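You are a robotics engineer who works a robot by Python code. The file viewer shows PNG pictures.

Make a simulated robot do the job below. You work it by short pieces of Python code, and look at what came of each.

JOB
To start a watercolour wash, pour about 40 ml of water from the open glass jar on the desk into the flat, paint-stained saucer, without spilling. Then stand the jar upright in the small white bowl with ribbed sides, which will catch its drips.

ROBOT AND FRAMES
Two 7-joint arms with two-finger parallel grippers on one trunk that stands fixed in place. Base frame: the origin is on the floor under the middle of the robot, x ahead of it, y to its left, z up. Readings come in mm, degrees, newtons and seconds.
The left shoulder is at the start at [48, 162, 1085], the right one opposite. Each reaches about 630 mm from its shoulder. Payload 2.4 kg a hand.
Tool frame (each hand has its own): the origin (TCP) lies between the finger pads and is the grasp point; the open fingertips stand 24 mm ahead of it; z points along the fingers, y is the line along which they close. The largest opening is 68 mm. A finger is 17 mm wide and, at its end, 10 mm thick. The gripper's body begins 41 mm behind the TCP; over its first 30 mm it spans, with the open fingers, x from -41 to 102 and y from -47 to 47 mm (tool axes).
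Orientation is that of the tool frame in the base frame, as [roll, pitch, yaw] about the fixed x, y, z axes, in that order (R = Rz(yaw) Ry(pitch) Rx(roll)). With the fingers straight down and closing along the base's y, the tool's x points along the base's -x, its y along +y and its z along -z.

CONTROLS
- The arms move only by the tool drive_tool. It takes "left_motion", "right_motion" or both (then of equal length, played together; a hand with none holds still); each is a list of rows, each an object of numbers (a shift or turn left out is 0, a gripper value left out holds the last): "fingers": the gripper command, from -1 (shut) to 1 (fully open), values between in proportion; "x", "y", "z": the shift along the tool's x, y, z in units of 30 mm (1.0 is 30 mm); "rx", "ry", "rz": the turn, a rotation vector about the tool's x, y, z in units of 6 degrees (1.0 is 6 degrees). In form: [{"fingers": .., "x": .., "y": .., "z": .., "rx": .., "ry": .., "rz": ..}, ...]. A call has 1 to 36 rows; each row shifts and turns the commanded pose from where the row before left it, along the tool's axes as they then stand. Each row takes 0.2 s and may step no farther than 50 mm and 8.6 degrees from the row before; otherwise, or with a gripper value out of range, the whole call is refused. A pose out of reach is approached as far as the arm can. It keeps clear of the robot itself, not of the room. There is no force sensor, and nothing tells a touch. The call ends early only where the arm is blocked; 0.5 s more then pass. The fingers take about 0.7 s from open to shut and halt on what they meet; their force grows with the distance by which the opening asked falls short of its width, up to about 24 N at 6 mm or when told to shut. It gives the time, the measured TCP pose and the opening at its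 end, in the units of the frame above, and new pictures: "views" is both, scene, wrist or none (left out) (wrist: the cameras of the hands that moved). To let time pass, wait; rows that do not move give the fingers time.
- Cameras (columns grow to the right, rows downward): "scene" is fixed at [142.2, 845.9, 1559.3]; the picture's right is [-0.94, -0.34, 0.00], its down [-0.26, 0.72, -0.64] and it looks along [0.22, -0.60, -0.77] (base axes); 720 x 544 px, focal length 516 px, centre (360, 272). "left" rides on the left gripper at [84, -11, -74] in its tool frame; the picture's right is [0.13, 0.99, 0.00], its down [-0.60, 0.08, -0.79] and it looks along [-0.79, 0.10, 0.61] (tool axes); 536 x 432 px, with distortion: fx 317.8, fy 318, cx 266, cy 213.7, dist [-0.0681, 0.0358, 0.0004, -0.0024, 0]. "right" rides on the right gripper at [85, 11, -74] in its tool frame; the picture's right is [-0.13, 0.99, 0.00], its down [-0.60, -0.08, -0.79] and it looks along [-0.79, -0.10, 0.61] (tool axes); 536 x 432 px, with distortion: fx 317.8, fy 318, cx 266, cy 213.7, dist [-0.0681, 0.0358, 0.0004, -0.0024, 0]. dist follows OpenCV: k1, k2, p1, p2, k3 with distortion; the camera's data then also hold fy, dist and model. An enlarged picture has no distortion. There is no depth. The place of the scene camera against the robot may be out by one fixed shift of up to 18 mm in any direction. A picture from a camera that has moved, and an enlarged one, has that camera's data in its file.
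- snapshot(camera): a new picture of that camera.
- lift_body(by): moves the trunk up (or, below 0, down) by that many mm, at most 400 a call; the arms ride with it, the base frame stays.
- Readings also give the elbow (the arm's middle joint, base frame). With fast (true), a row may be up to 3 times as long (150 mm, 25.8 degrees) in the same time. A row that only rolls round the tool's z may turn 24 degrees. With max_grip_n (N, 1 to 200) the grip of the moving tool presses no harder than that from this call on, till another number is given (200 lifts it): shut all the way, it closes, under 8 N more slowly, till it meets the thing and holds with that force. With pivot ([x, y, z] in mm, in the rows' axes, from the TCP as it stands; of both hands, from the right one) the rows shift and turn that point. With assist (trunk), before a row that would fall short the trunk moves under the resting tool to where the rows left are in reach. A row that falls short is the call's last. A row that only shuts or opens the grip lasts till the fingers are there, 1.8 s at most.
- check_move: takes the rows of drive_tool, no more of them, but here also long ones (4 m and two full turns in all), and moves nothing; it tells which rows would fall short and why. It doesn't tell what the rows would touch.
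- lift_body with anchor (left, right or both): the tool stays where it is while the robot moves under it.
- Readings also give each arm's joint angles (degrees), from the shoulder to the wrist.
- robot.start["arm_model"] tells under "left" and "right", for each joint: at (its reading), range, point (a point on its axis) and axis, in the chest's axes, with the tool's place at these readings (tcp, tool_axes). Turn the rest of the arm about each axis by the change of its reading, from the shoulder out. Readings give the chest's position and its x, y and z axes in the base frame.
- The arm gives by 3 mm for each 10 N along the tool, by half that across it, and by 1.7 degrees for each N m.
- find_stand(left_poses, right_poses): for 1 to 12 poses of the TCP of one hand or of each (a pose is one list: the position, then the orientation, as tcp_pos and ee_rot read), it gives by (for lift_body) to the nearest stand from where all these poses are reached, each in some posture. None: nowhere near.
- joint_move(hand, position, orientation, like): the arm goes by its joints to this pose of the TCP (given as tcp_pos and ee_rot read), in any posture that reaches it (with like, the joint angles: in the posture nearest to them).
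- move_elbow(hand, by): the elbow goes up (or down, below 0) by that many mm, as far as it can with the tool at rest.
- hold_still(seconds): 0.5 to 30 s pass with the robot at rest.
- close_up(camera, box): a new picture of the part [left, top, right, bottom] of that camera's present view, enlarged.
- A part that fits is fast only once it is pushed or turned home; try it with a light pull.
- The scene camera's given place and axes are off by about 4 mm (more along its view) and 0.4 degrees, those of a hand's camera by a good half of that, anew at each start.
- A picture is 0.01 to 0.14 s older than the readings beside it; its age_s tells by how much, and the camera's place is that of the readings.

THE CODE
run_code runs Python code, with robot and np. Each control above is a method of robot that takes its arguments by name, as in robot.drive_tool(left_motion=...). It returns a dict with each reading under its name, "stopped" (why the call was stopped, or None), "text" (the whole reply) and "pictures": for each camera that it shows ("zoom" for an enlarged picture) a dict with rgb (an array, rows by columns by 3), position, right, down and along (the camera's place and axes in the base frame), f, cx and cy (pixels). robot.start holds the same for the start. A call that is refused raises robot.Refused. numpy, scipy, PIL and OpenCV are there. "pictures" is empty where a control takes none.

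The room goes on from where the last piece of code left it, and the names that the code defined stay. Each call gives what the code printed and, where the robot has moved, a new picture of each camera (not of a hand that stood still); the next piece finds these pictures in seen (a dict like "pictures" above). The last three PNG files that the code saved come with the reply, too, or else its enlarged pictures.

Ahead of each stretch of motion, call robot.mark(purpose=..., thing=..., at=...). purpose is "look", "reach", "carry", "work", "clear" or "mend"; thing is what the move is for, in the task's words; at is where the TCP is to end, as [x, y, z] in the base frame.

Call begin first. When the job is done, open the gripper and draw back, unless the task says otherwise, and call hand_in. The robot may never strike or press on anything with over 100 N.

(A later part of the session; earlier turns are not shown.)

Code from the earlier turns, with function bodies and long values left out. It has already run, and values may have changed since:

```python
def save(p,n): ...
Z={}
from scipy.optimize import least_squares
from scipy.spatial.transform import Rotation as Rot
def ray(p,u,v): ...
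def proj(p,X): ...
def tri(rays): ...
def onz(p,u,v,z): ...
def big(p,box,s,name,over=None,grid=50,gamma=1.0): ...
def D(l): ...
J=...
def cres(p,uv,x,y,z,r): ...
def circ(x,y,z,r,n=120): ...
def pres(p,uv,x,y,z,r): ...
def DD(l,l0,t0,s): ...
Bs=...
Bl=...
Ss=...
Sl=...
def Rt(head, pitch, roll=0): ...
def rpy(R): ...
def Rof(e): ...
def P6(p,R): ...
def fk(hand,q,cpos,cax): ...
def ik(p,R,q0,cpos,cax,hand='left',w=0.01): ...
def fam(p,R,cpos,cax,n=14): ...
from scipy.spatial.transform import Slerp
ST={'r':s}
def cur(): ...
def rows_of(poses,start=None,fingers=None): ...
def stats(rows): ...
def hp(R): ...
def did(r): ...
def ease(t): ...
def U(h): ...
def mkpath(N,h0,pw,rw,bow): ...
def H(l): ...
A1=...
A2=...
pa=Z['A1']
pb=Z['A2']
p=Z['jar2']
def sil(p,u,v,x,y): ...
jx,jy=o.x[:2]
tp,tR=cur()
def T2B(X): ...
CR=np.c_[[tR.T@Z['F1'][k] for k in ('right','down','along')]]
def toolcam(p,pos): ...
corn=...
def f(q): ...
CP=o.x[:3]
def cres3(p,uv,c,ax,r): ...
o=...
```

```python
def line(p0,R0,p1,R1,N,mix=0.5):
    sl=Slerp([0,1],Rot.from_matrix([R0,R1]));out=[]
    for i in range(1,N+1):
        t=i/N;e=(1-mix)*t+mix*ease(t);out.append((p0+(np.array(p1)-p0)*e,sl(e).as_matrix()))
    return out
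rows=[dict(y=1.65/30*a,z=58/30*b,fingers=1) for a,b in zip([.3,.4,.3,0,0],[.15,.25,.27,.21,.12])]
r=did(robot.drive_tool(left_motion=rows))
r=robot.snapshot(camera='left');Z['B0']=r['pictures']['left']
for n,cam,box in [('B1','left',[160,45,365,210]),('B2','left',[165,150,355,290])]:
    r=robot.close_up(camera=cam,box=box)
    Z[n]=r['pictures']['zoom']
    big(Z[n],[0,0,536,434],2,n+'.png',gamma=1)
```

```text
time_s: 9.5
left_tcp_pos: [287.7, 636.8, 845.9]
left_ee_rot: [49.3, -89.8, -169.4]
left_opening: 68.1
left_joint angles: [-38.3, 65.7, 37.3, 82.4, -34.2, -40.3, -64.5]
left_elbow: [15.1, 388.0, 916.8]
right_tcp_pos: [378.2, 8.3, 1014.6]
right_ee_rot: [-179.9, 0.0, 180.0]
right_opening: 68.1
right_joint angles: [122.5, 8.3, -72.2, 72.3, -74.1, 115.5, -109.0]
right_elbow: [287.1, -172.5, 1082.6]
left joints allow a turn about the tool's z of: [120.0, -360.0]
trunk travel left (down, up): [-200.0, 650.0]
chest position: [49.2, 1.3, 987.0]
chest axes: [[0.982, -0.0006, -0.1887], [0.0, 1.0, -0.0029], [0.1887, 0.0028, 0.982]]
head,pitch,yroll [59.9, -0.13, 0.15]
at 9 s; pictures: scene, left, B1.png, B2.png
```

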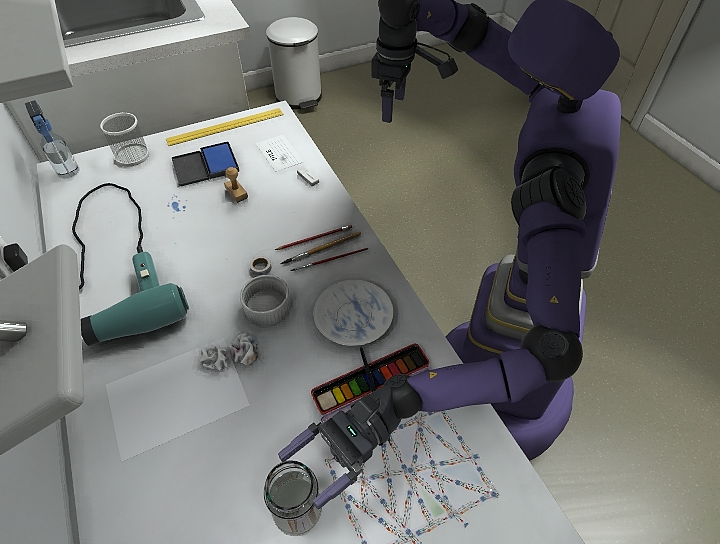

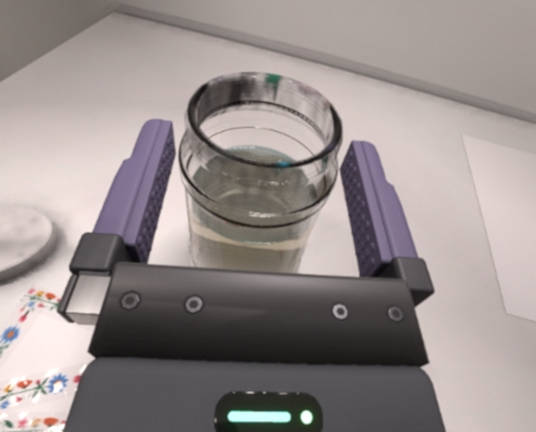

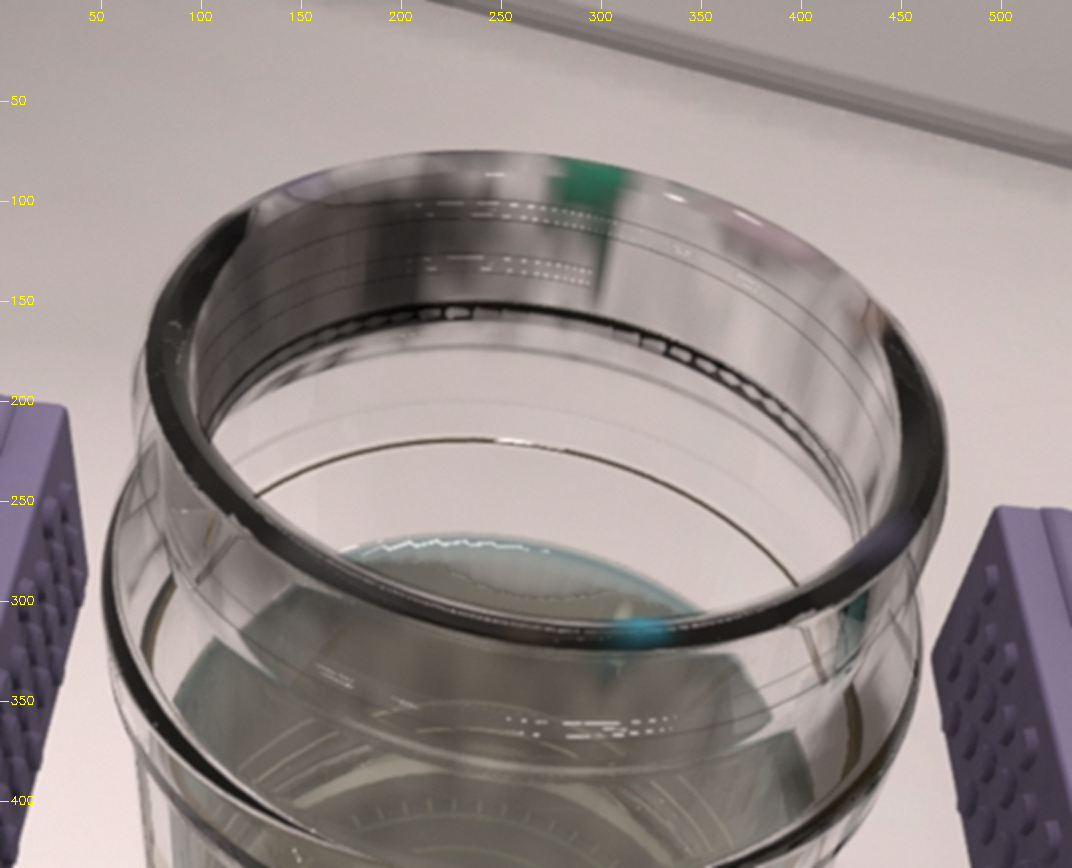

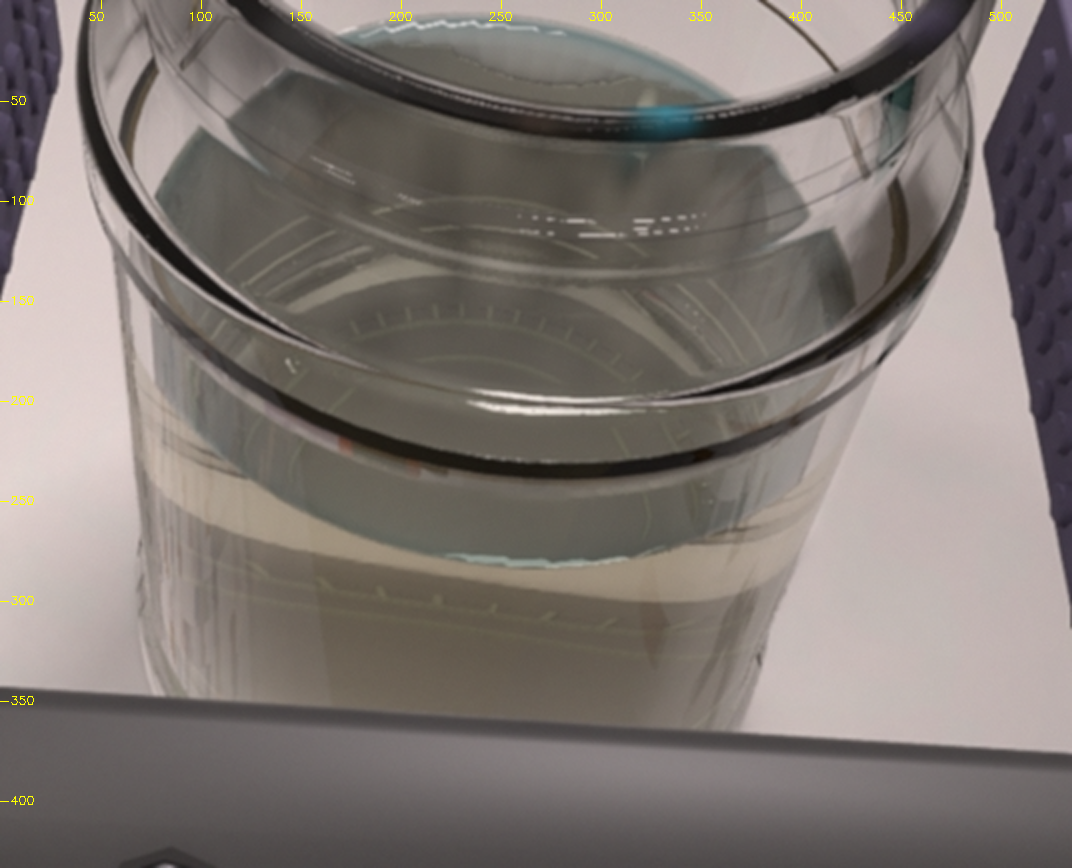

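```python
B1={'rimo':H([(480,150),(350,166),(240,215),(170,285),(146,365),(165,440),(240,520),(350,590),(500,638),(640,650),(780,625),(890,565),(942,480),(925,385),(860,295),(750,215),(620,166)]),
'water':H([(460,533),(380,541),(560,545),(640,572),(700,606)])}
B2={'water':H([(550,567),(430,553),(330,525),(230,470),(680,548)])}
up=cur()[1].T@[0,0,1.]
pB=toolcam(Z['B1'],CP);pB2=toolcam(Z['B2'],CP)
for R_ in (31.5,32,32.5):
    o=least_squares(lambda q:cres3(pB,B1['rimo'],q,up,R_),[6,0,38]);
    o2=least_squares(lambda q:cres3(toolcam(pa,CP),A1['rimo_far']+A1['rimo_near'],q,up,R_),[6,0,95]);print(R_,o.x,np.std(o.fun),o2.x,o2.x-o.x)
print('moved',tR.T@(cur()[0]-tp))
def sil3(p,u,v,c,ax):
    o,d=ray(p,u,v);n=np.cross(d,ax);n/=np.linalg.norm(n)
    M=np.c_[d,-ax,n];t,h,r=np.linalg.solve(M,c-o);return np.array([r,h])
cB=least_squares(lambda q:cres3(pB,B1['rimo'],q,up,32),[6,0,38]).x
for uv in H([(146,365),(132,390),(139,440),(115,500),(101,570),(112,690),(135,770),(145,850),(942,470),(947,500),(935,550),(917,600),(921,650),(900,740)]): print(uv,sil3(pB,*uv,cB,up))
for uv in H([(115,260),(130,400),(140,530),(860,420),(810,530),(775,620)]): print(uv,sil3(pB2,*uv,cB,up))
for R_ in (32.5,33.5,34.5):
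    o=least_squares(lambda q:cres3(pB,B1['water'],cB+up*q[0],up,R_),[-45]);print('far',R_,o.x,o.fun)
    o=least_squares(lambda q:cres3(pB2,B2['water'],cB+up*q[0],up,R_),[-45]);print('near',R_,o.x,o.fun)
for nm,uv,R_ in [('dark',(480,306),29),('light',(460,345),31),('faint',(460,400),34),('brown',(460,440),34),('bead1',(480,203),29),('bead2',(480,258),29)]:
    print(nm,least_squares(lambda q:cres3(pB,H([uv]),cB+up*q[0],up,R_),[-15]).x)
```

```text
31.5 [ 6.8   0.89 36.97] 1.7834175834905714 [ 8.55  1.52 92.74] [ 1.75  0.63 55.78]
32 [ 5.59  1.05 38.73] 1.7834176445823269 [ 7.36  1.69 95.39] [ 1.78  0.64 56.66]
32.5 [ 4.38  1.21 40.5 ] 1.7834176582333423 [ 6.18  1.86 98.04] [ 1.81  0.65 57.55]
moved [ 0.91  1.82 56.88]
(72.5, 182.0) [32.05  0.22]
(65.5, 194.5) [33.24 -1.76]
(69.0, 219.5) [33.02 -6.48]
(57.0, 249.5) [ 35.3  -11.79]
(50.0, 284.5) [ 37.   -18.63]
(55.5, 344.5) [ 37.21 -32.9 ]
(67.0, 384.5) [ 35.92 -44.52]
(72.0, 424.5) [ 35.75 -57.02]
(470.5, 234.5) [-31.73   2.85]
(473.0, 249.5) [-32.94   0.72]
(467.0, 274.5) [-33.55  -3.91]
(458.0, 299.5) [-33.75  -9.11]
(460.0, 324.5) [-35.65 -13.33]
(449.5, 369.5) [-37.08 -23.2 ]
(57.0, 129.5) [ 35.64 -43.01]
(64.5, 199.5) [ 35.57 -63.36]
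(69.5, 264.5) [ 35.89 -86.09]
(429.5, 209.5) [-36.34 -48.35]
(404.5, 264.5) [-36.17 -66.98]
(387.0, 309.5) [-36.59 -84.15]
far 32.5 [-44.99] [-0.46 -0.73 -0.26  0.39  1.09]
near 32.5 [-50.41] [-1.78 -4.   -0.81  5.05  3.36]
far 33.5 [-45.89] [-0.29 -0.83 -0.06  0.42  0.77]
near 33.5 [-48.63] [-1.33 -3.35 -0.61  3.97  2.61]
far 34.5 [-46.8] [-0.14 -0.93  0.17  0.46  0.47]
near 34.5 [-46.86] [-0.89 -2.72 -0.4   2.98  1.92]
dark [-13.62]
light [-19.37]
faint [-28.19]
brown [-33.37]
bead1 [-2.91]
bead2 [-8.48]
at 9 s; pictures: none, as the robot has not moved
```

```python
rows=[dict(x=0.3/30*a,y=1.05/30*a,z=38/30*b,fingers=1) for a,b in zip([.7,.3,0,0,0,0],[.1,.2,.22,.22,.17,.09])]
r=did(robot.drive_tool(left_motion=rows))
def zoom(n,cam,box,sv=True,**k):
    r=robot.close_up(camera=cam,box=box);Z[n]=r['pictures']['zoom'];Z[n]['st']=ST['r']
    h,w=Z[n]['rgb'].shape[:2]
    if sv: big(Z[n],[0,0,w,h],2 if cam!='scene' else 1.5,n+'.png',**k)
zoom('C1','left',[135,90,385,290])
zoom('C2','scene',[245,435,355,540])
```

```text
time_s: 11.9
left_tcp_pos: [308.1, 669.7, 846.6]
left_ee_rot: [52.5, -89.8, -172.5]
left_opening: 68.1
left_joint angles: [-23.0, 74.8, 18.5, 65.3, -36.6, -35.1, -53.2]
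left_elbow: [54.3, 397.9, 926.3]
right_tcp_pos: [378.3, 8.3, 1014.5]
right_ee_rot: [-179.9, 0.0, 180.0]
right_opening: 68.1
right_joint angles: [122.5, 8.4, -72.2, 72.4, -74.1, 115.5, -109.0]
right_elbow: [287.1, -172.5, 1082.6]
left joints allow a turn about the tool's z of: [130.0, -360.0]
trunk travel left (down, up): [-200.0, 650.0]
chest position: [49.5, 1.5, 987.0]
chest axes: [[0.982, -0.0006, -0.189], [0.0001, 1.0, -0.003], [0.1891, 0.0029, 0.982]]
head,pitch,yroll [60.0, -0.12, 0.16]
at 12 s; pictures: scene, left, C1.png, C2.png
```

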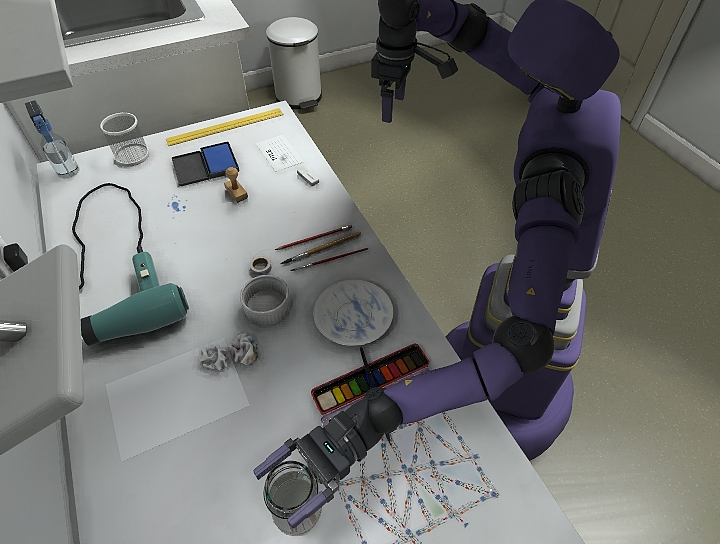

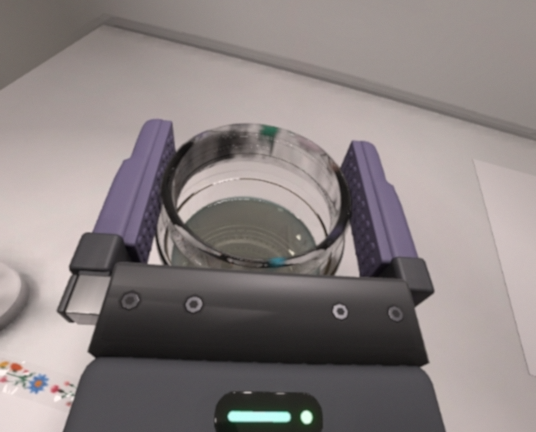

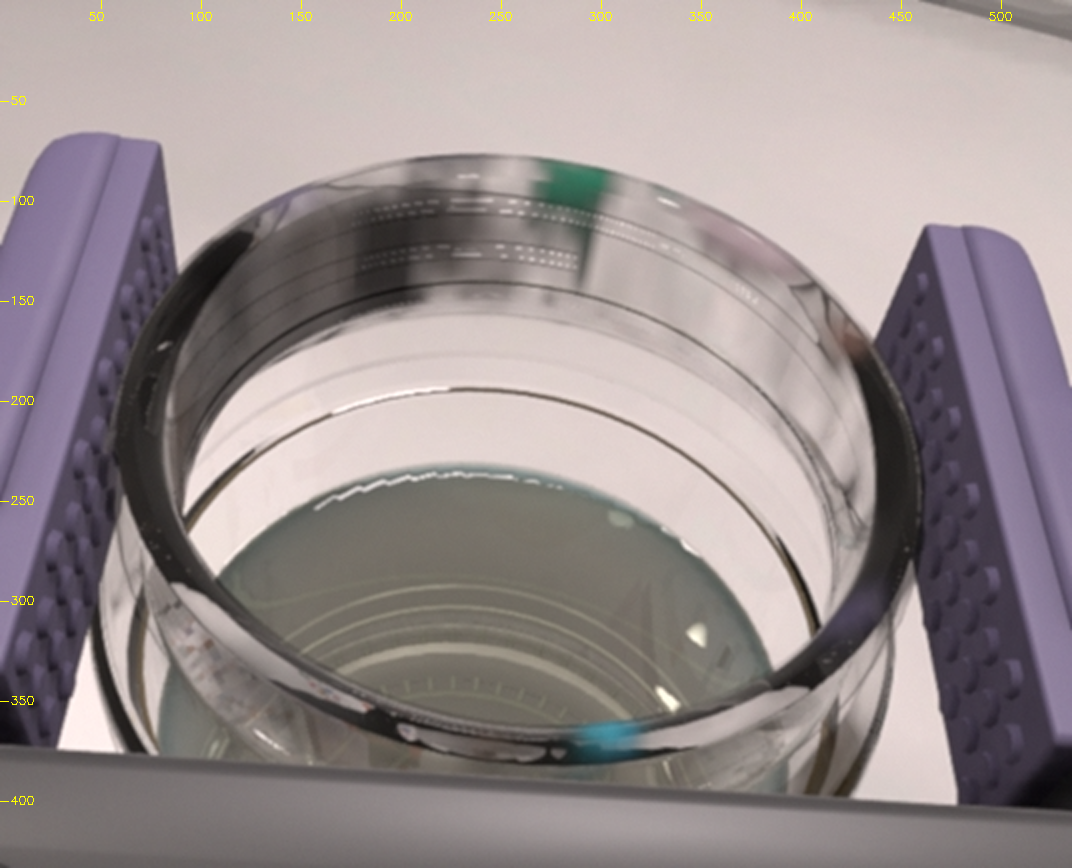

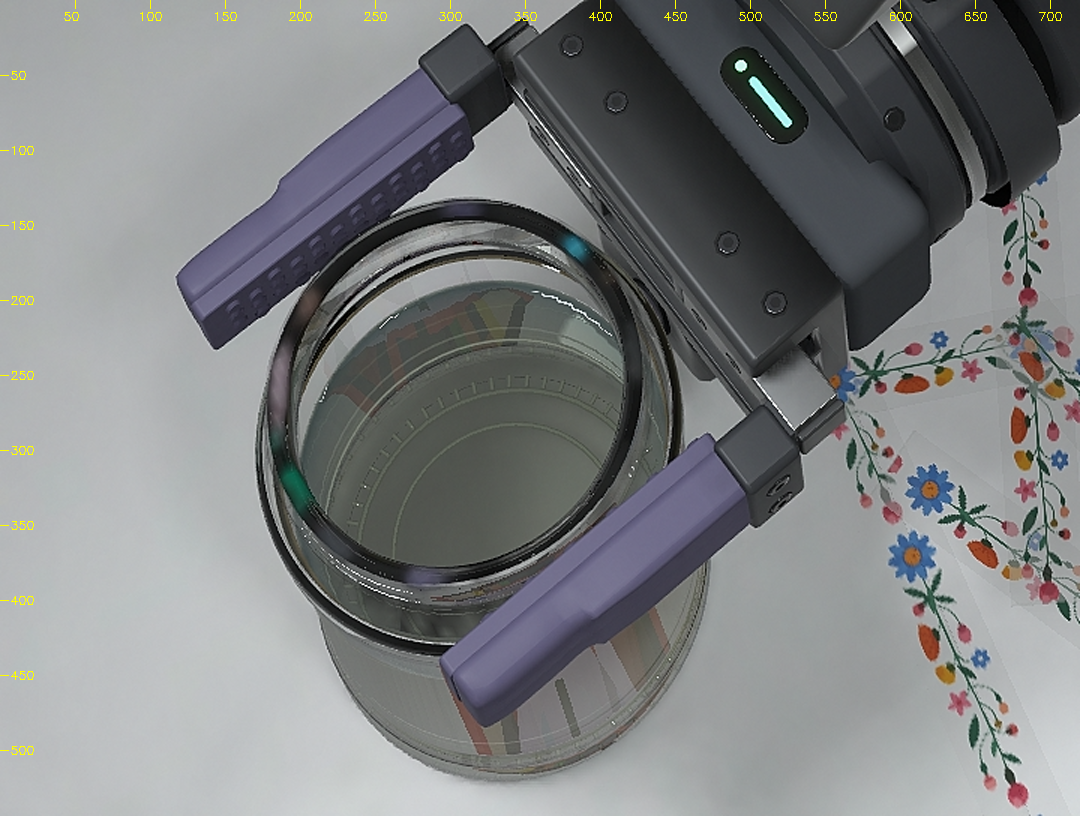

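```python
C1={'rimo':H([(480,154),(370,168),(260,218),(170,305),(122,400),(122,470),(160,560),(600,166),(720,213),(820,285),(890,370),(920,470),(900,575),(600,762),(400,738),(300,690)]),
'water':H([(450,462),(360,478),(280,522),(222,574),(560,478),(660,530),(730,600),(770,665)])}
up=cur()[1].T@[0,0,1.];pC=toolcam(Z['C1'],CP)
for R_ in (32,32.3):
    o=least_squares(lambda q:cres3(pC,C1['rimo'],q,up,R_),[6,0,0]);print(R_,o.x,o.fun)
cC=least_squares(lambda q:cres3(pC,C1['rimo'],q,up,32.1),[6,0,0]).x
o=least_squares(lambda q:cres3(pC,C1['water'],cC+up*q[0],up,q[1]),[-45,33]);print(o.x,o.fun)
for R_ in (32.5,33.5,34.5):
    o=least_squares(lambda q:cres3(pC,C1['water'],cC+up*q[0],up,R_),[-45]);print('far',R_,o.x,o.fun)
o=least_squares(lambda q:np.r_[cres3(pC,C1['water'],cC+up*q[0],up,q[1]),cres3(pB,B1['water'],cB+up*q[0],up,q[1])],[-45,33]);print(o.x,o.fun)
# saucer and bowl from all views
Sl3={'ro':H([(560,53),(380,80),(220,172),(110,320),(76,450),(100,590),(200,720),(360,805),(530,828),(700,800),(840,735),(997,430),(965,290),(870,175),(730,90)]),
'ring':H([(535,282),(430,310),(355,380),(330,460),(360,545),(440,610),(530,627),(640,600),(710,530),(732,450),(700,360),(630,303)])}
Bl4={'ro':H([(520,846),(350,822),(210,755),(135,670),(128,610),(700,820),(840,755),(925,665),(934,610)]),
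'ri':H([(540,441),(380,455),(250,510),(180,590),(170,630),(230,725),(370,785),(530,802),(700,780),(830,710),(892,610),(840,525),(700,458)]),
'fl':H([(520,556),(400,545),(320,520),(640,540),(740,500)]),
'ba':H([(540,92),(400,108),(290,155),(200,230),(680,112),(790,170)])}
for views,nm in (([(Z['saucer'],Ss),(Z['L1'],Sl),(Z['L3'],Sl3)],'all'),([(Z['L1'],Sl),(Z['L3'],Sl3)],'left'),([(Z['saucer'],Ss),(Z['L3'],Sl3)],'s+3')):
    o=least_squares(lambda q:np.concatenate([np.r_[pres(pp,B['ro'],q[0],q[1],q[2],q[3]),pres(pp,B['ring'],q[0],q[1],q[4],q[5])] for pp,B in views]),[350,320,758,70,748,32]);print('saucer',nm,o.x,np.std(o.fun))
for views,nm in (([(Z['bowl'],Bs),(Z['L2'],Bl),(Z['L4'],Bl4)],'all'),([(Z['L2'],Bl),(Z['L4'],Bl4)],'left'),([(Z['bowl'],Bs),(Z['L4'],Bl4)],'s+4')):
    o=least_squares(lambda q:np.concatenate([np.r_[pres(pp,B['ba'],q[0],q[1],q[8],q[2]),pres(pp,B['ro'],q[0],q[1],q[3],q[4]),pres(pp,B['ri'],q[0],q[1],q[3],q[5]),pres(pp,B['fl'],q[0],q[1],q[6],q[7])] for pp,B in views]),[520,330,42,785,45,40,746,38,741]);print('bowl',nm,o.x,np.std(o.fun))
```

```text
32 [ 4.18 -1.01  0.21] [ 2.29  1.36 -2.56 -4.73  0.94  1.94  0.38  2.99  1.04 -0.51  0.51 -0.37
 -2.5   1.05  1.15 -0.68]
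32.3 [ 3.44 -0.93  0.9 ] [ 2.29  1.36 -2.56 -4.73  0.94  1.94  0.38  2.99  1.04 -0.51  0.51 -0.37
 -2.5   1.05  1.15 -0.68]
[-45.65  32.64] [ 1.58  1.55 -0.45  0.64  0.13 -1.94 -2.23  0.78]
far 32.5 [-45.44] [ 1.47  1.49 -0.4   0.84 -0.03 -2.02 -2.19  0.98]
far 33.5 [-46.94] [ 2.27  1.91 -0.76 -0.56  0.86 -1.51 -2.5  -0.35]
far 34.5 [-48.42] [ 3.03  2.32 -1.07 -1.85  1.69 -1.03 -2.78 -1.56]
[-44.79  32.15] [ 0.82  0.99 -0.58  1.1  -0.68 -2.55 -2.38  1.21 -0.18 -0.35 -0.04  0.75
  1.58]
saucer all [346.16 317.31 757.07  75.03 743.07  34.66] 2.667184503342545
saucer left [351.06 318.5  749.28  76.93 734.43  35.37] 1.892068031194026
saucer s+3 [345.82 317.42 757.22  75.12 743.18  34.7 ] 2.5742954311165485
bowl all [511.67 353.23  40.06 778.83  46.05  40.01 738.53  43.44 731.57] 3.8056952533096133
bowl left [514.91 354.67  41.09 775.97  46.24  40.3  738.75  39.96 729.22] 2.272838143039639
bowl s+4 [511.64 353.26  40.05 778.77  46.17  39.97 738.38  43.69 731.61] 4.4898573301084195
at 12 s; pictures: none, as the robot has not moved
```

```python
r=did(robot.drive_tool(left_motion=[dict(x=-0.7/30,y=-0.9/30,fingers=1),dict(fingers=-1)]))
zoom('D1','left',[135,90,385,290])
zoom('D2','scene',[245,435,355,540])
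```

```text
time_s: 13.0
left_tcp_pos: [307.4, 668.6, 846.8]
left_ee_rot: [-13.2, -89.7, -106.8]
left_opening: 63.0
left_joint angles: [-22.7, 74.9, 18.3, 64.9, -36.9, -34.8, -53.0]
left_elbow: [54.3, 397.9, 926.3]
right_tcp_pos: [378.1, 8.1, 1014.4]
right_ee_rot: [-179.9, 0.0, -179.9]
right_opening: 68.1
right_joint angles: [122.5, 8.1, -72.3, 72.1, -74.2, 115.4, -109.1]
right_elbow: [282.5, -166.8, 1078.7]
left joints allow a turn about the tool's z of: [140.0, -360.0]
trunk travel left (down, up): [-200.0, 650.0]
chest position: [50.5, 0.8, 988.2]
chest axes: [[0.9821, -0.0003, -0.1885], [0.0, 1.0, -0.0018], [0.1885, 0.0018, 0.9821]]
head,pitch,yroll [60.0, -0.29, -0.07]
at 13 s; pictures: scene, left, D1.png, D2.png
```

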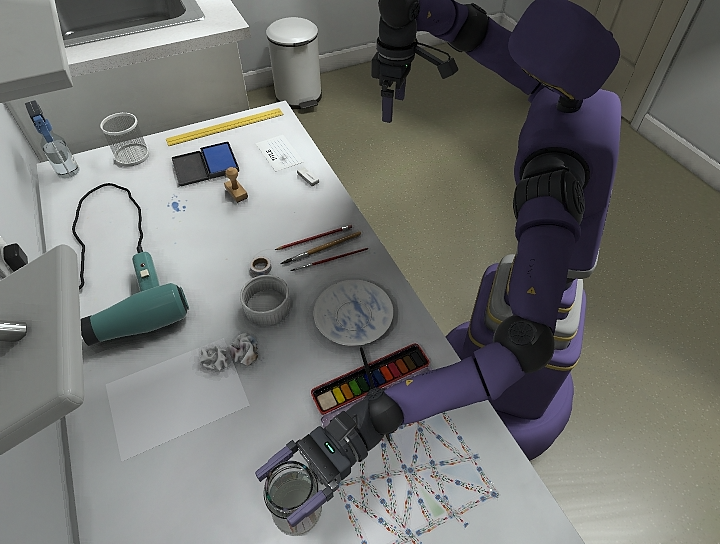

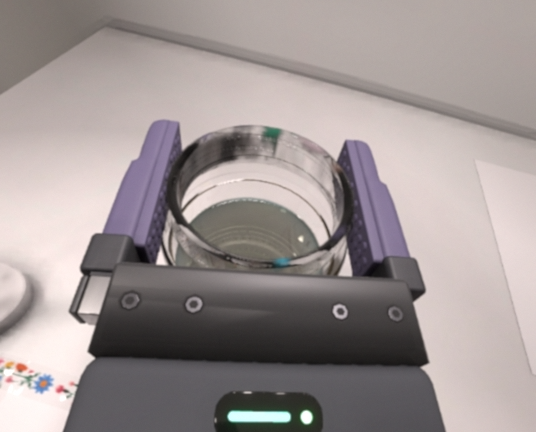

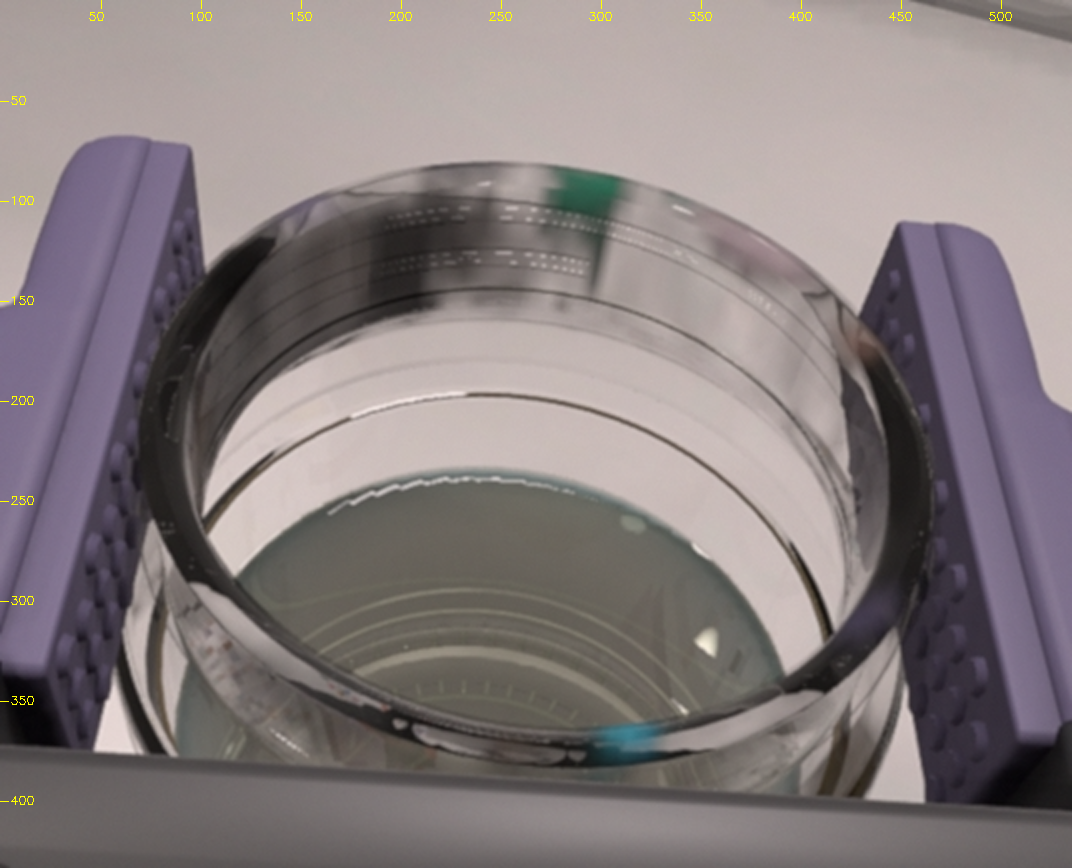

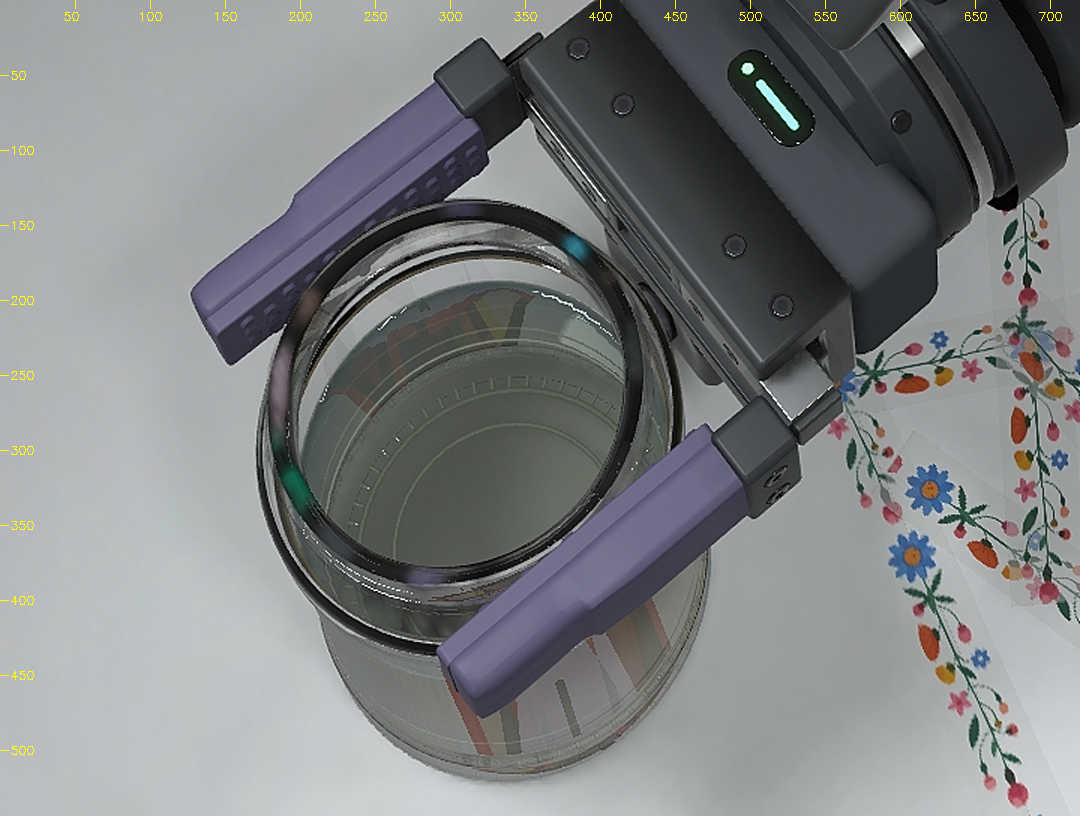

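```python
GR=ST['r']
def mkprof(rb=33.0,L=106,rn=29.0):
    d=np.array([0,13.6,21,31,35,L-14,L-10,L-3,L]);r_=np.array([rn,rn,rb+1.3,rb+1.3,rb,rb,rb+1.3,rb+1.3,rb-2])
    dd=np.arange(0.05,L,0.1);return dd,np.interp(dd,d,r_)
def vol(prof,th,dc):
    # water plane crosses the axis at depth dc below the rim; jar tilted th
    dd,r_=prof
    if abs(th)<0.01: return (np.pi*r_**2)[dd>dc].sum()*0.1/1000
    s_=np.clip((dc-dd)/np.tan(np.radians(th))/r_,-1,1)
    return (r_**2*(np.arccos(s_)-s_*np.sqrt(1-s_**2))).sum()*0.1/1000
from scipy.optimize import brentq
for rb,L,lev in [(33,106,45.7),(33,102,45.7),(33,110,45.7),(33.5,106,46.5),(32.5,106,45.2)]:
    pr=mkprof(rb,L);V0=vol(pr,0,lev)
    print(rb,L,round(V0),[round(brentq(lambda th:vol(pr,th,29*np.tan(np.radians(th)))-(V0-dv),30,85),2) for dv in (0,10,20,30,40,50)])
def sm(t,a,b): return ease(np.clip((t-a)/(b-a),0,1))
def mj(t,a,b):
    x=np.clip((t-a)/(b-a),0,1);return x**3*(10-15*x+6*x*x)
pg,Rg=cur()
def carry(N=36,bow=25):
    out=[]
    for i in range(1,N+1):
        t=i/N;e=sm(t,0.1,0.9)
        pos=pg+(np.array([306,317,0])-pg)*e;pos[0]+=bow*4*e*(1-e)
        pos[2]=pg[2]+(900-pg[2])*sm(t,0,0.27)-20*sm(t,0.75,1)
        out.append((pos,Rt(60*(1-sm(t,0.1,0.8)),45*sm(t,0.58,1))))
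    return out
path=carry();rows=rows_of(path);print(stats(rows))
print(robot.check_move(left_motion=rows)['text'])
q=np.array(ST['r']['left_joint angles']);c1=np.array(ST['r']['chest position']);a1=np.array(ST['r']['chest axes'])
np.set_printoptions(precision=1)
for pos,R in path[1::2]:
    q,e=ik(pos,R,q,c1,a1,w=0.02);P=fk('left',q,c1,a1)[2];print(pos,q,round(e,1),P[3],P[5],pos+R@[-108,0,37])
```

```text
33 106 209 [57.31, 58.89, 60.34, 61.74, 63.12, 64.48]
33 102 195 [57.29, 58.87, 60.36, 61.83, 63.28, 64.73]
33 110 222 [57.33, 58.91, 60.35, 61.71, 63.02, 64.31]
33.5 106 212 [57.68, 59.18, 60.59, 61.96, 63.3, 64.64]
32.5 106 204 [57.1, 58.74, 60.25, 61.68, 63.08, 64.47]
(36, np.float64(18.28628328215207), np.float64(4.461028868372361))
left hand would fall short: row 30 (row 30: joint 1, 4 at its end (1 is at the shoulder); short by 9.0 mm and 4.0 degrees; another posture of the arm reaches the last pose; with assist the robot looks for a place from which the rows are in reach)
[307.4 668.6 852.6] [-20.   76.   15.2  63.4 -35.6 -34.2 -53.2] 0.0 [ 61.2 394.5 928.6] [224.4 524.9 852.6] [325.9 700.6 744.6]
[307.5 668.4 866.4] [-25.6  75.8  23.7  65.9 -32.3 -33.5 -58.6] 0.0 [ 56.1 395.2 932.1] [224.3 524.8 866.3] [326.  700.4 758.4]
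[309.3 661.7 882.6] [-31.7  73.8  34.8  70.7 -28.4 -32.  -66.9] 0.0 [ 46.  394.6 932.1] [222.5 520.3 882.5] [328.6 693.2 774.6]
[313.2 646.5 895.6] [-37.3  71.   44.1  77.3 -24.8 -30.5 -74.3] 0.0 [ 33.  392.8 930.7] [218.3 510.3 895.5] [334.3 676.9 787.6]
[318.3 624.2 900. ] [-41.2  67.8  49.5  84.3 -23.5 -28.6 -78.1] 0.0 [ 19.3 389.7 927.5] [212.3 496.5 899.9] [341.9 652.7 792. ]
[323.4 596.3 900. ] [-44.1  64.3  52.6  91.5 -23.7 -26.  -80. ] 0.0 [  5.3 385.3 923.4] [204.9 480.1 899.9] [349.9 622.2 792. ]
[327.9 564.2 900. ] [-46.8  60.9  54.9  98.6 -24.1 -22.7 -81.1] 0.0 [ -8.8 380.1 920.2] [196.7 462.5 899.9] [357.1 586.8 792. ]
[330.8 529.2 900. ] [-49.2  57.6  56.5 105.4 -24.7 -19.  -81.9] 0.0 [-22.1 374.4 917.7] [188.1 444.5 899.9] [362.6 548.1 792. ]
[331.7 492.8 900. ] [-51.1  54.5  57.5 111.9 -25.4 -15.  -82.4] 0.0 [-34.4 368.3 915.6] [179.6 426.4 899.9] [365.6 507.6 792. ]
[330.5 456.4 900. ] [-52.6  51.6  57.9 117.9 -26.2 -11.3 -82.9] 0.0 [-45.3 362.1 913.9] [171.6 408.4 899.9] [365.9 467.1 792. ]
[327.3 421.4 900. ] [-55.6  49.7  58.8 123.7 -26.2  -8.7 -83.1] 0.0 [-55.  357.6 917.3] [164.3 390.5 901.9] [362.3 428.1 791.6]
[322.6 389.3 900. ] [-66.   50.6  64.7 130.1 -20.7  -9.1 -84.6] 0.0 [-61.9 360.6 943.6] [158.1 372.9 914.2] [350.  392.  789.2]
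[317.2 361.4 900. ] [ -66.    49.    69.1  136.4   37.   -14.3 -139.7] 0.1 [-67.1 357.3 944.2] [155.  355.4 934.2] [331.  361.9 786.7]
[312.  339.1 899.3] [ -66.    49.8   74.8  141.5   54.8  -27.1 -152.1] 0.0 [-64.5 359.7 947.4] [156.5 338.6 957.4] [308.7 339.1 785.2]
[308.  323.9 894.8] [ -66.    53.1   79.7  144.    62.   -39.8 -152.5] 1.8 [-53.  367.6 952.4] [164.1 326.2 976.2] [287.2 323.9 782.5]
[306.1 317.2 888.3] [ -66.    57.5   82.9  144.    67.   -49.9 -151.6] 1.9 [-37.7 376.4 957.6] [174.9 319.4 989. ] [270.2 317.2 780. ]
[306.  317.  882.5] [ -66.    60.8   84.3  143.    69.7  -56.1 -150.9] 0.0 [-25.5 382.2 961.1] [184.2 317.  995.3] [259.7 317.  778.2]
[306. 317. 880.] [ -66.    62.1   84.7  142.2   71.   -58.3 -150.9] 0.0 [-20.4 384.3 962.5] [188.5 317.  997.2] [255.8 317.  777.5]
at 13 s; pictures: scene
```

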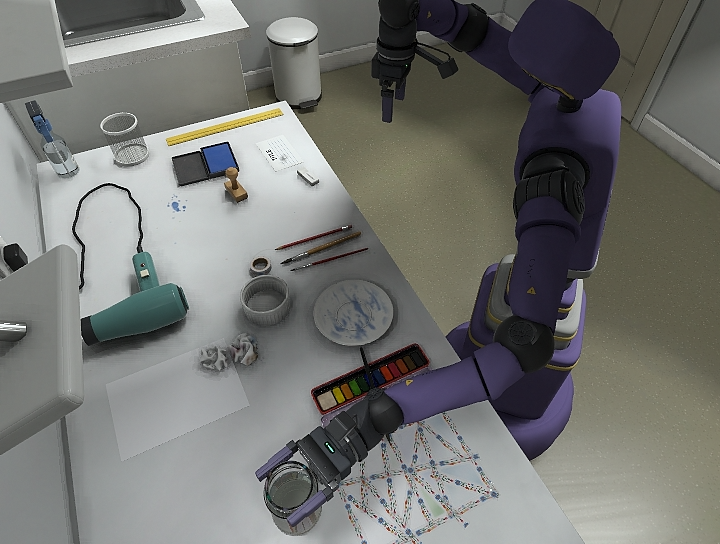

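```python
LIP=np.array([4.,0,31]);SC=np.array([346.5,317.3]);HP=-8
def pourpose(th,lipz,off=-8,h=HP):
    R=Rt(h,th);return np.r_[SC+off*U(h)[:2],lipz]-R@LIP,R
def carry(N=36,bow=25,th=45,a=0.3):
    out=[];pe,_=pourpose(th,852)
    for i in range(1,N+1):
        t=i/N;e=sm(t,0.1,1)
        pos=pg+(pe-pg)*e;pos[0]+=bow*4*e*(1-e)
        pos[2]=pg[2]+(898-pg[2])*sm(t,0,0.27)-(898-pe[2])*sm(t,0.7,1)
        out.append((pos,Rt(60+(HP-60)*sm(t,0.1,0.95),th*sm(t,a,1))))
    return out
for a in (0.25,0.35):
    path=carry(a=a);rows=rows_of(path);print(stats(rows))
    print(robot.check_move(left_motion=rows)['text'])
path=carry(a=0.3)
q=np.array(ST['r']['left_joint angles'])
for pos,R in path[1::2]+[pourpose(55,820),pourpose(63,812)]:
    q,e=ik(pos,R,q,c1,a1,w=0.02);P=fk('left',q,c1,a1)[2];print(pos,q,round(e,1),P[3],P[5],pos+R@[-108,0,37])
short=path[2::3]+[pourpose(55,820),pourpose(64,812)]
print(robot.check_move(left_motion=rows_of(short))['text'])
```

```text
(36, np.float64(16.048229957872444), np.float64(4.1028065957441155))
every row is in reach
(36, np.float64(16.048229957872444), np.float64(4.225474002576075))
every row is in reach
[307.4 668.6 852.4] [-19.9  76.   15.   63.4 -35.7 -34.2 -53.2] 0.0 [ 61.3 394.5 928.4] [224.4 524.9 852.3] [325.9 700.6 744.4]
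[307.4 668.4 865.7] [-25.3  75.8  23.3  65.7 -32.5 -33.5 -58.2] 0.0 [ 56.4 395.2 931.9] [224.4 524.8 865.6] [326.  700.5 757.7]
[309.  663.2 881.2] [-31.   74.1  33.6  70.  -28.7 -32.2 -66.1] 0.0 [ 47.6 394.8 932.5] [223.1 521.2 881.1] [328.2 694.8 773.2]
[312.5 651.2 893.8] [-36.   71.8  42.2  75.6 -25.3 -30.9 -73. ] 0.0 [ 36.8 393.5 931.6] [220.1 513.3 893.6] [333.1 681.9 785.8]
[317.2 633.4 898. ] [-39.3  69.2  47.1  81.4 -24.1 -29.4 -76.6] 0.0 [ 25.6 391.1 928.6] [215.7 502.  897.9] [339.8 662.6 790. ]
[322.4 610.8 898. ] [-42.4  66.4  50.5  87.5 -23.5 -27.4 -78.9] 0.0 [ 13.7 388.  925.6] [210.1 488.6 898.7] [347.1 637.6 789.8]
[327.4 584.4 898. ] [-48.3  64.4  55.3  94.1 -19.6 -25.  -82.2] 0.0 [  1.3 385.8 929.3] [203.7 473.9 903.7] [352.2 606.5 788.8]
[331.6 555.1 898. ] [-57.1  63.2  61.7 100.7 -13.1 -22.5 -85.9] 0.0 [-10.5 384.7 940.9] [197.1 459.  912.2] [354.  571.1 787.2]
[334.5 524.  898. ] [-66.   62.1  68.6 106.9  -2.3 -19.6 -93.6] 0.0 [-20.3 383.5 955.2] [191.1 444.5 923.6] [351.8 533.6 785.6]
[335.8 492.  898. ] [ -66.    59.7   71.7  112.4   25.   -18.6 -121.4] 0.0 [-29.1 379.8 954.5] [186.6 430.7 936.9] [345.5 496.  784.3]
[335.4 460.1 898. ] [ -66.    58.3   75.   117.2   50.3  -22.3 -146.1] 0.0 [-34.5 377.5 954.6] [184.2 417.2 951.2] [335.7 460.2 783.8]
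[333.4 429.3 898. ] [ -66.    57.7   78.2  121.4   65.9  -28.9 -160.4] 0.0 [-36.4 376.7 955.7] [184.  403.9 965.6] [323.2 427.6 784.3]
[330.1 400.6 897.6] [ -66.    58.1   81.1  125.    74.6  -36.2 -167.3] 0.0 [-35.1 377.5 957.3] [185.8 390.3 978.8] [309.4 399.1 785.3]
[326.  374.8 893.5] [ -66.    59.1   82.8  128.2   79.   -42.4 -170. ] 0.0 [-31.7 379.3 958.9] [188.8 376.6 986.8] [295.8 375.2 783.4]
[321.7 353.1 886.8] [ -66.    60.3   83.2  131.    80.7  -47.  -170.5] 0.0 [-27.3 381.3 960.2] [192.2 363.3 990.1] [283.4 356.1 779.3]
[317.8 336.4 879.4] [ -66.    61.4   82.9  133.4   80.7  -50.3 -169.5] 0.0 [-22.8 383.3 961.1] [195.2 351.4 990.3] [273.4 341.9 774.4]
[315.1 325.7 873.5] [ -66.    62.4   82.3  135.3   79.6  -52.3 -167.5] 0.0 [-19.3 384.7 961.6] [197.1 342.2 989.1] [266.8 332.4 770.3]
[314.1 321.9 871.1] [ -66.    62.7   82.   136.1   78.7  -53.  -166.1] 0.0 [-17.9 385.2 961.8] [197.7 338.2 988.3] [264.4 328.8 768.6]
[317.7 321.3 843.1] [ -66.    69.7   78.1  132.2   77.6  -59.8 -163.4] 0.0 [  9.5 394.  966.6] [223.3 334.6 978.9] [251.1 330.7 750.8]
[321.1 320.9 837.8] [ -66.    76.1   78.9  128.2   80.6  -67.6 -162.1] 0.0 [ 35.  399.1 973. ] [246.3 331.3 985.6] [242.5 331.9 755.8]
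every row is in reach
at 13 s; pictures: scene
```

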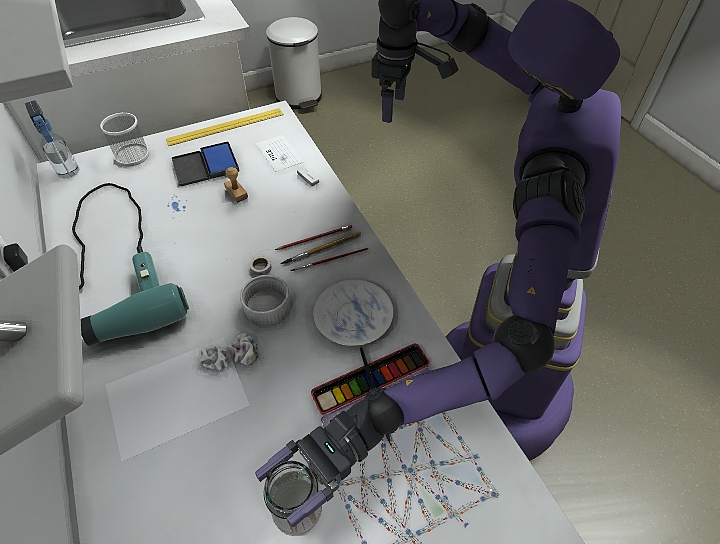

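```python
robot.mark(purpose='carry',thing='open glass jar',at=[314,322,871])
path=line(pg,Rg,pg+[0,-6,51],Rt(60,0),7,mix=1)
r=did(robot.drive_tool(left_motion=rows_of(path)))
zoom('E1','left',[135,90,385,290])
zoom('E2','scene',[235,440,345,544])
```

```text
time_s: 15.4
left_tcp_pos: [307.0, 663.5, 896.6]
left_ee_rot: [163.3, -89.7, 76.6]
left_opening: 62.6
left_joint angles: [-38.6, 72.5, 45.4, 75.6, -21.3, -34.1, -75.9]
left_elbow: [35.5, 394.5, 937.0]
right_tcp_pos: [378.4, 8.5, 1014.6]
right_ee_rot: [-179.9, 0.0, 180.0]
right_opening: 68.1
right_joint angles: [122.5, 8.6, -72.1, 72.6, -74.1, 115.5, -108.9]
right_elbow: [287.4, -172.8, 1079.5]
left joints allow a turn about the tool's z of: [110.0, -360.0]
trunk travel left (down, up): [-200.0, 650.0]
chest position: [50.4, 4.0, 985.7]
chest axes: [[0.9819, -0.0007, -0.1893], [0.0, 1.0, -0.0038], [0.1893, 0.0037, 0.9819]]
head,pitch,yroll [59.9, 0.29, 0.09]
at 15 s; pictures: scene, left, E1.png, E2.png
```

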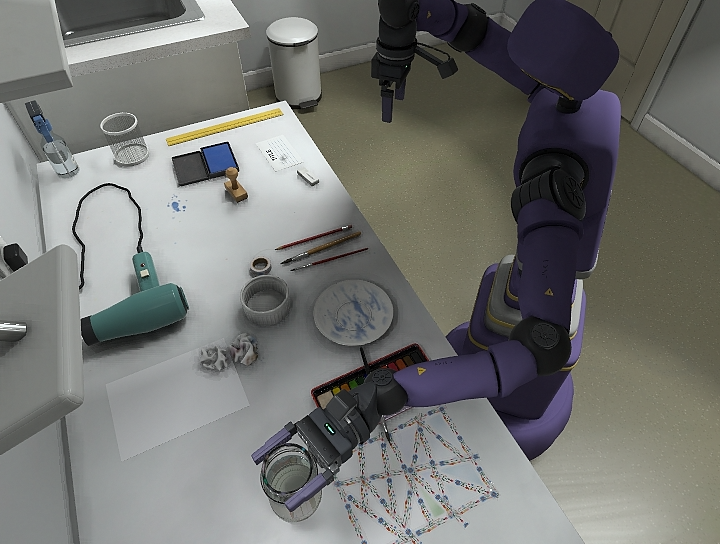

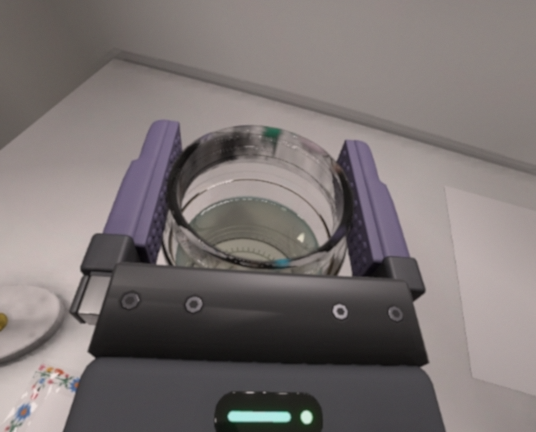

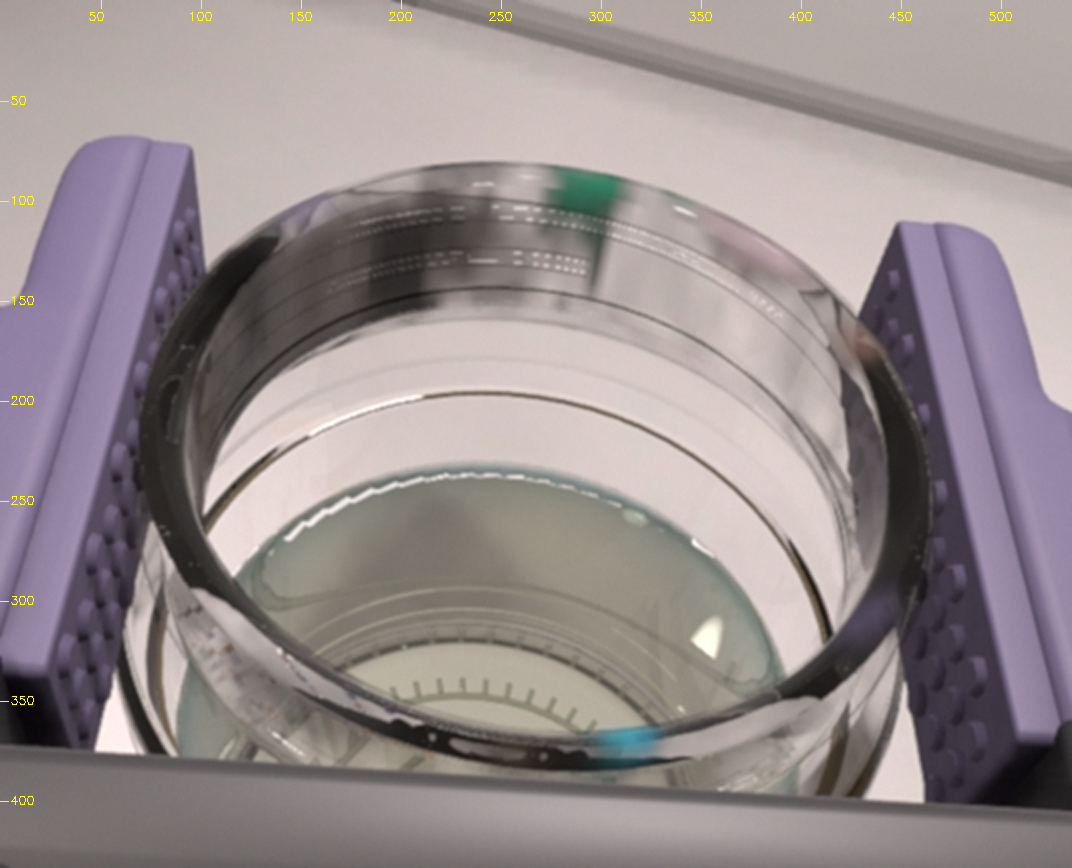

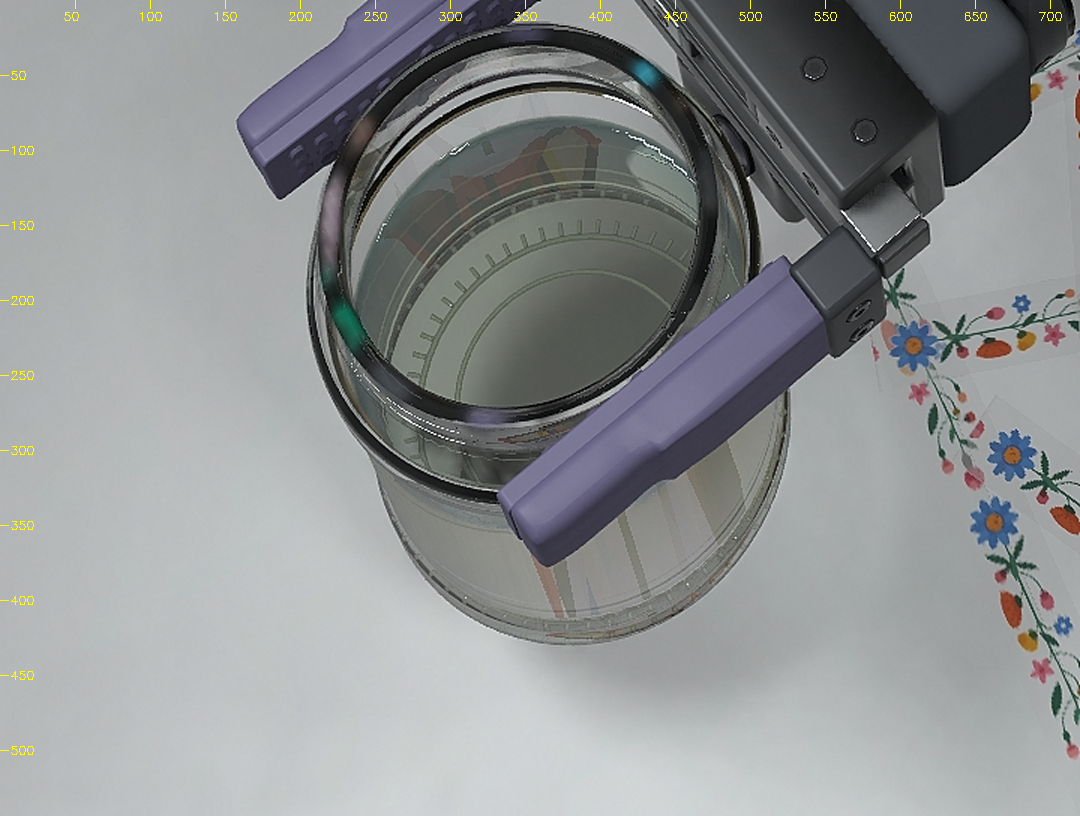

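```python
pl,Rl=cur()
def carry(N=36,bow=20,th=43,a=0.15):
    out=[];pe,_=pourpose(th,855)
    for i in range(1,N+1):
        t=i/N;e=sm(t,0,1)
        pos=pl+(pe-pl)*e;pos[0]+=bow*4*e*(1-e)
        pos[2]=pl[2]-(pl[2]-pe[2])*sm(t,0.65,1)
        out.append((pos,Rt(60+(HP-60)*sm(t,0,0.97),th*sm(t,a,1))))
    return out
path=carry();rows=rows_of(path);print(stats(rows))
ck=robot.check_move(left_motion=rows)['text'];print(ck)
if 'every row' in ck:
    r=did(robot.drive_tool(left_motion=rows))
    zoom('G1','left',[135,90,385,290])
    zoom('G2','scene',[295,215,465,355])
```

```text
(36, np.float64(14.222473635323745), np.float64(3.5670858975718995))
every row is in reach
time_s: 23.6
left_tcp_pos: [314.8, 323.2, 872.6]
left_ee_rot: [-179.9, -47.1, -8.2]
left_opening: 62.5
left_joint angles: [-50.4, 59.1, 73.5, 138.0, 77.4, -60.0, -168.3]
left_elbow: [-21.7, 379.0, 928.5]
right_tcp_pos: [378.3, 8.4, 1014.5]
right_ee_rot: [-179.9, 0.0, 180.0]
right_opening: 68.1
right_joint angles: [122.8, 8.1, -72.1, 71.9, -74.0, 115.7, -109.1]
right_elbow: [286.6, -170.6, 1080.4]
left joints allow a turn about the tool's z of: [0.0, -350.0]
trunk travel left (down, up): [-200.0, 650.0]
chest position: [49.8, 1.7, 986.5]
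chest axes: [[0.9817, -0.0005, -0.1905], [0.0, 1.0, -0.0025], [0.1905, 0.0025, 0.9817]]
head,pitch,yroll [-8.13, 42.9, -0.07]
at 24 s; pictures: scene, left, G1.png, G2.png
```

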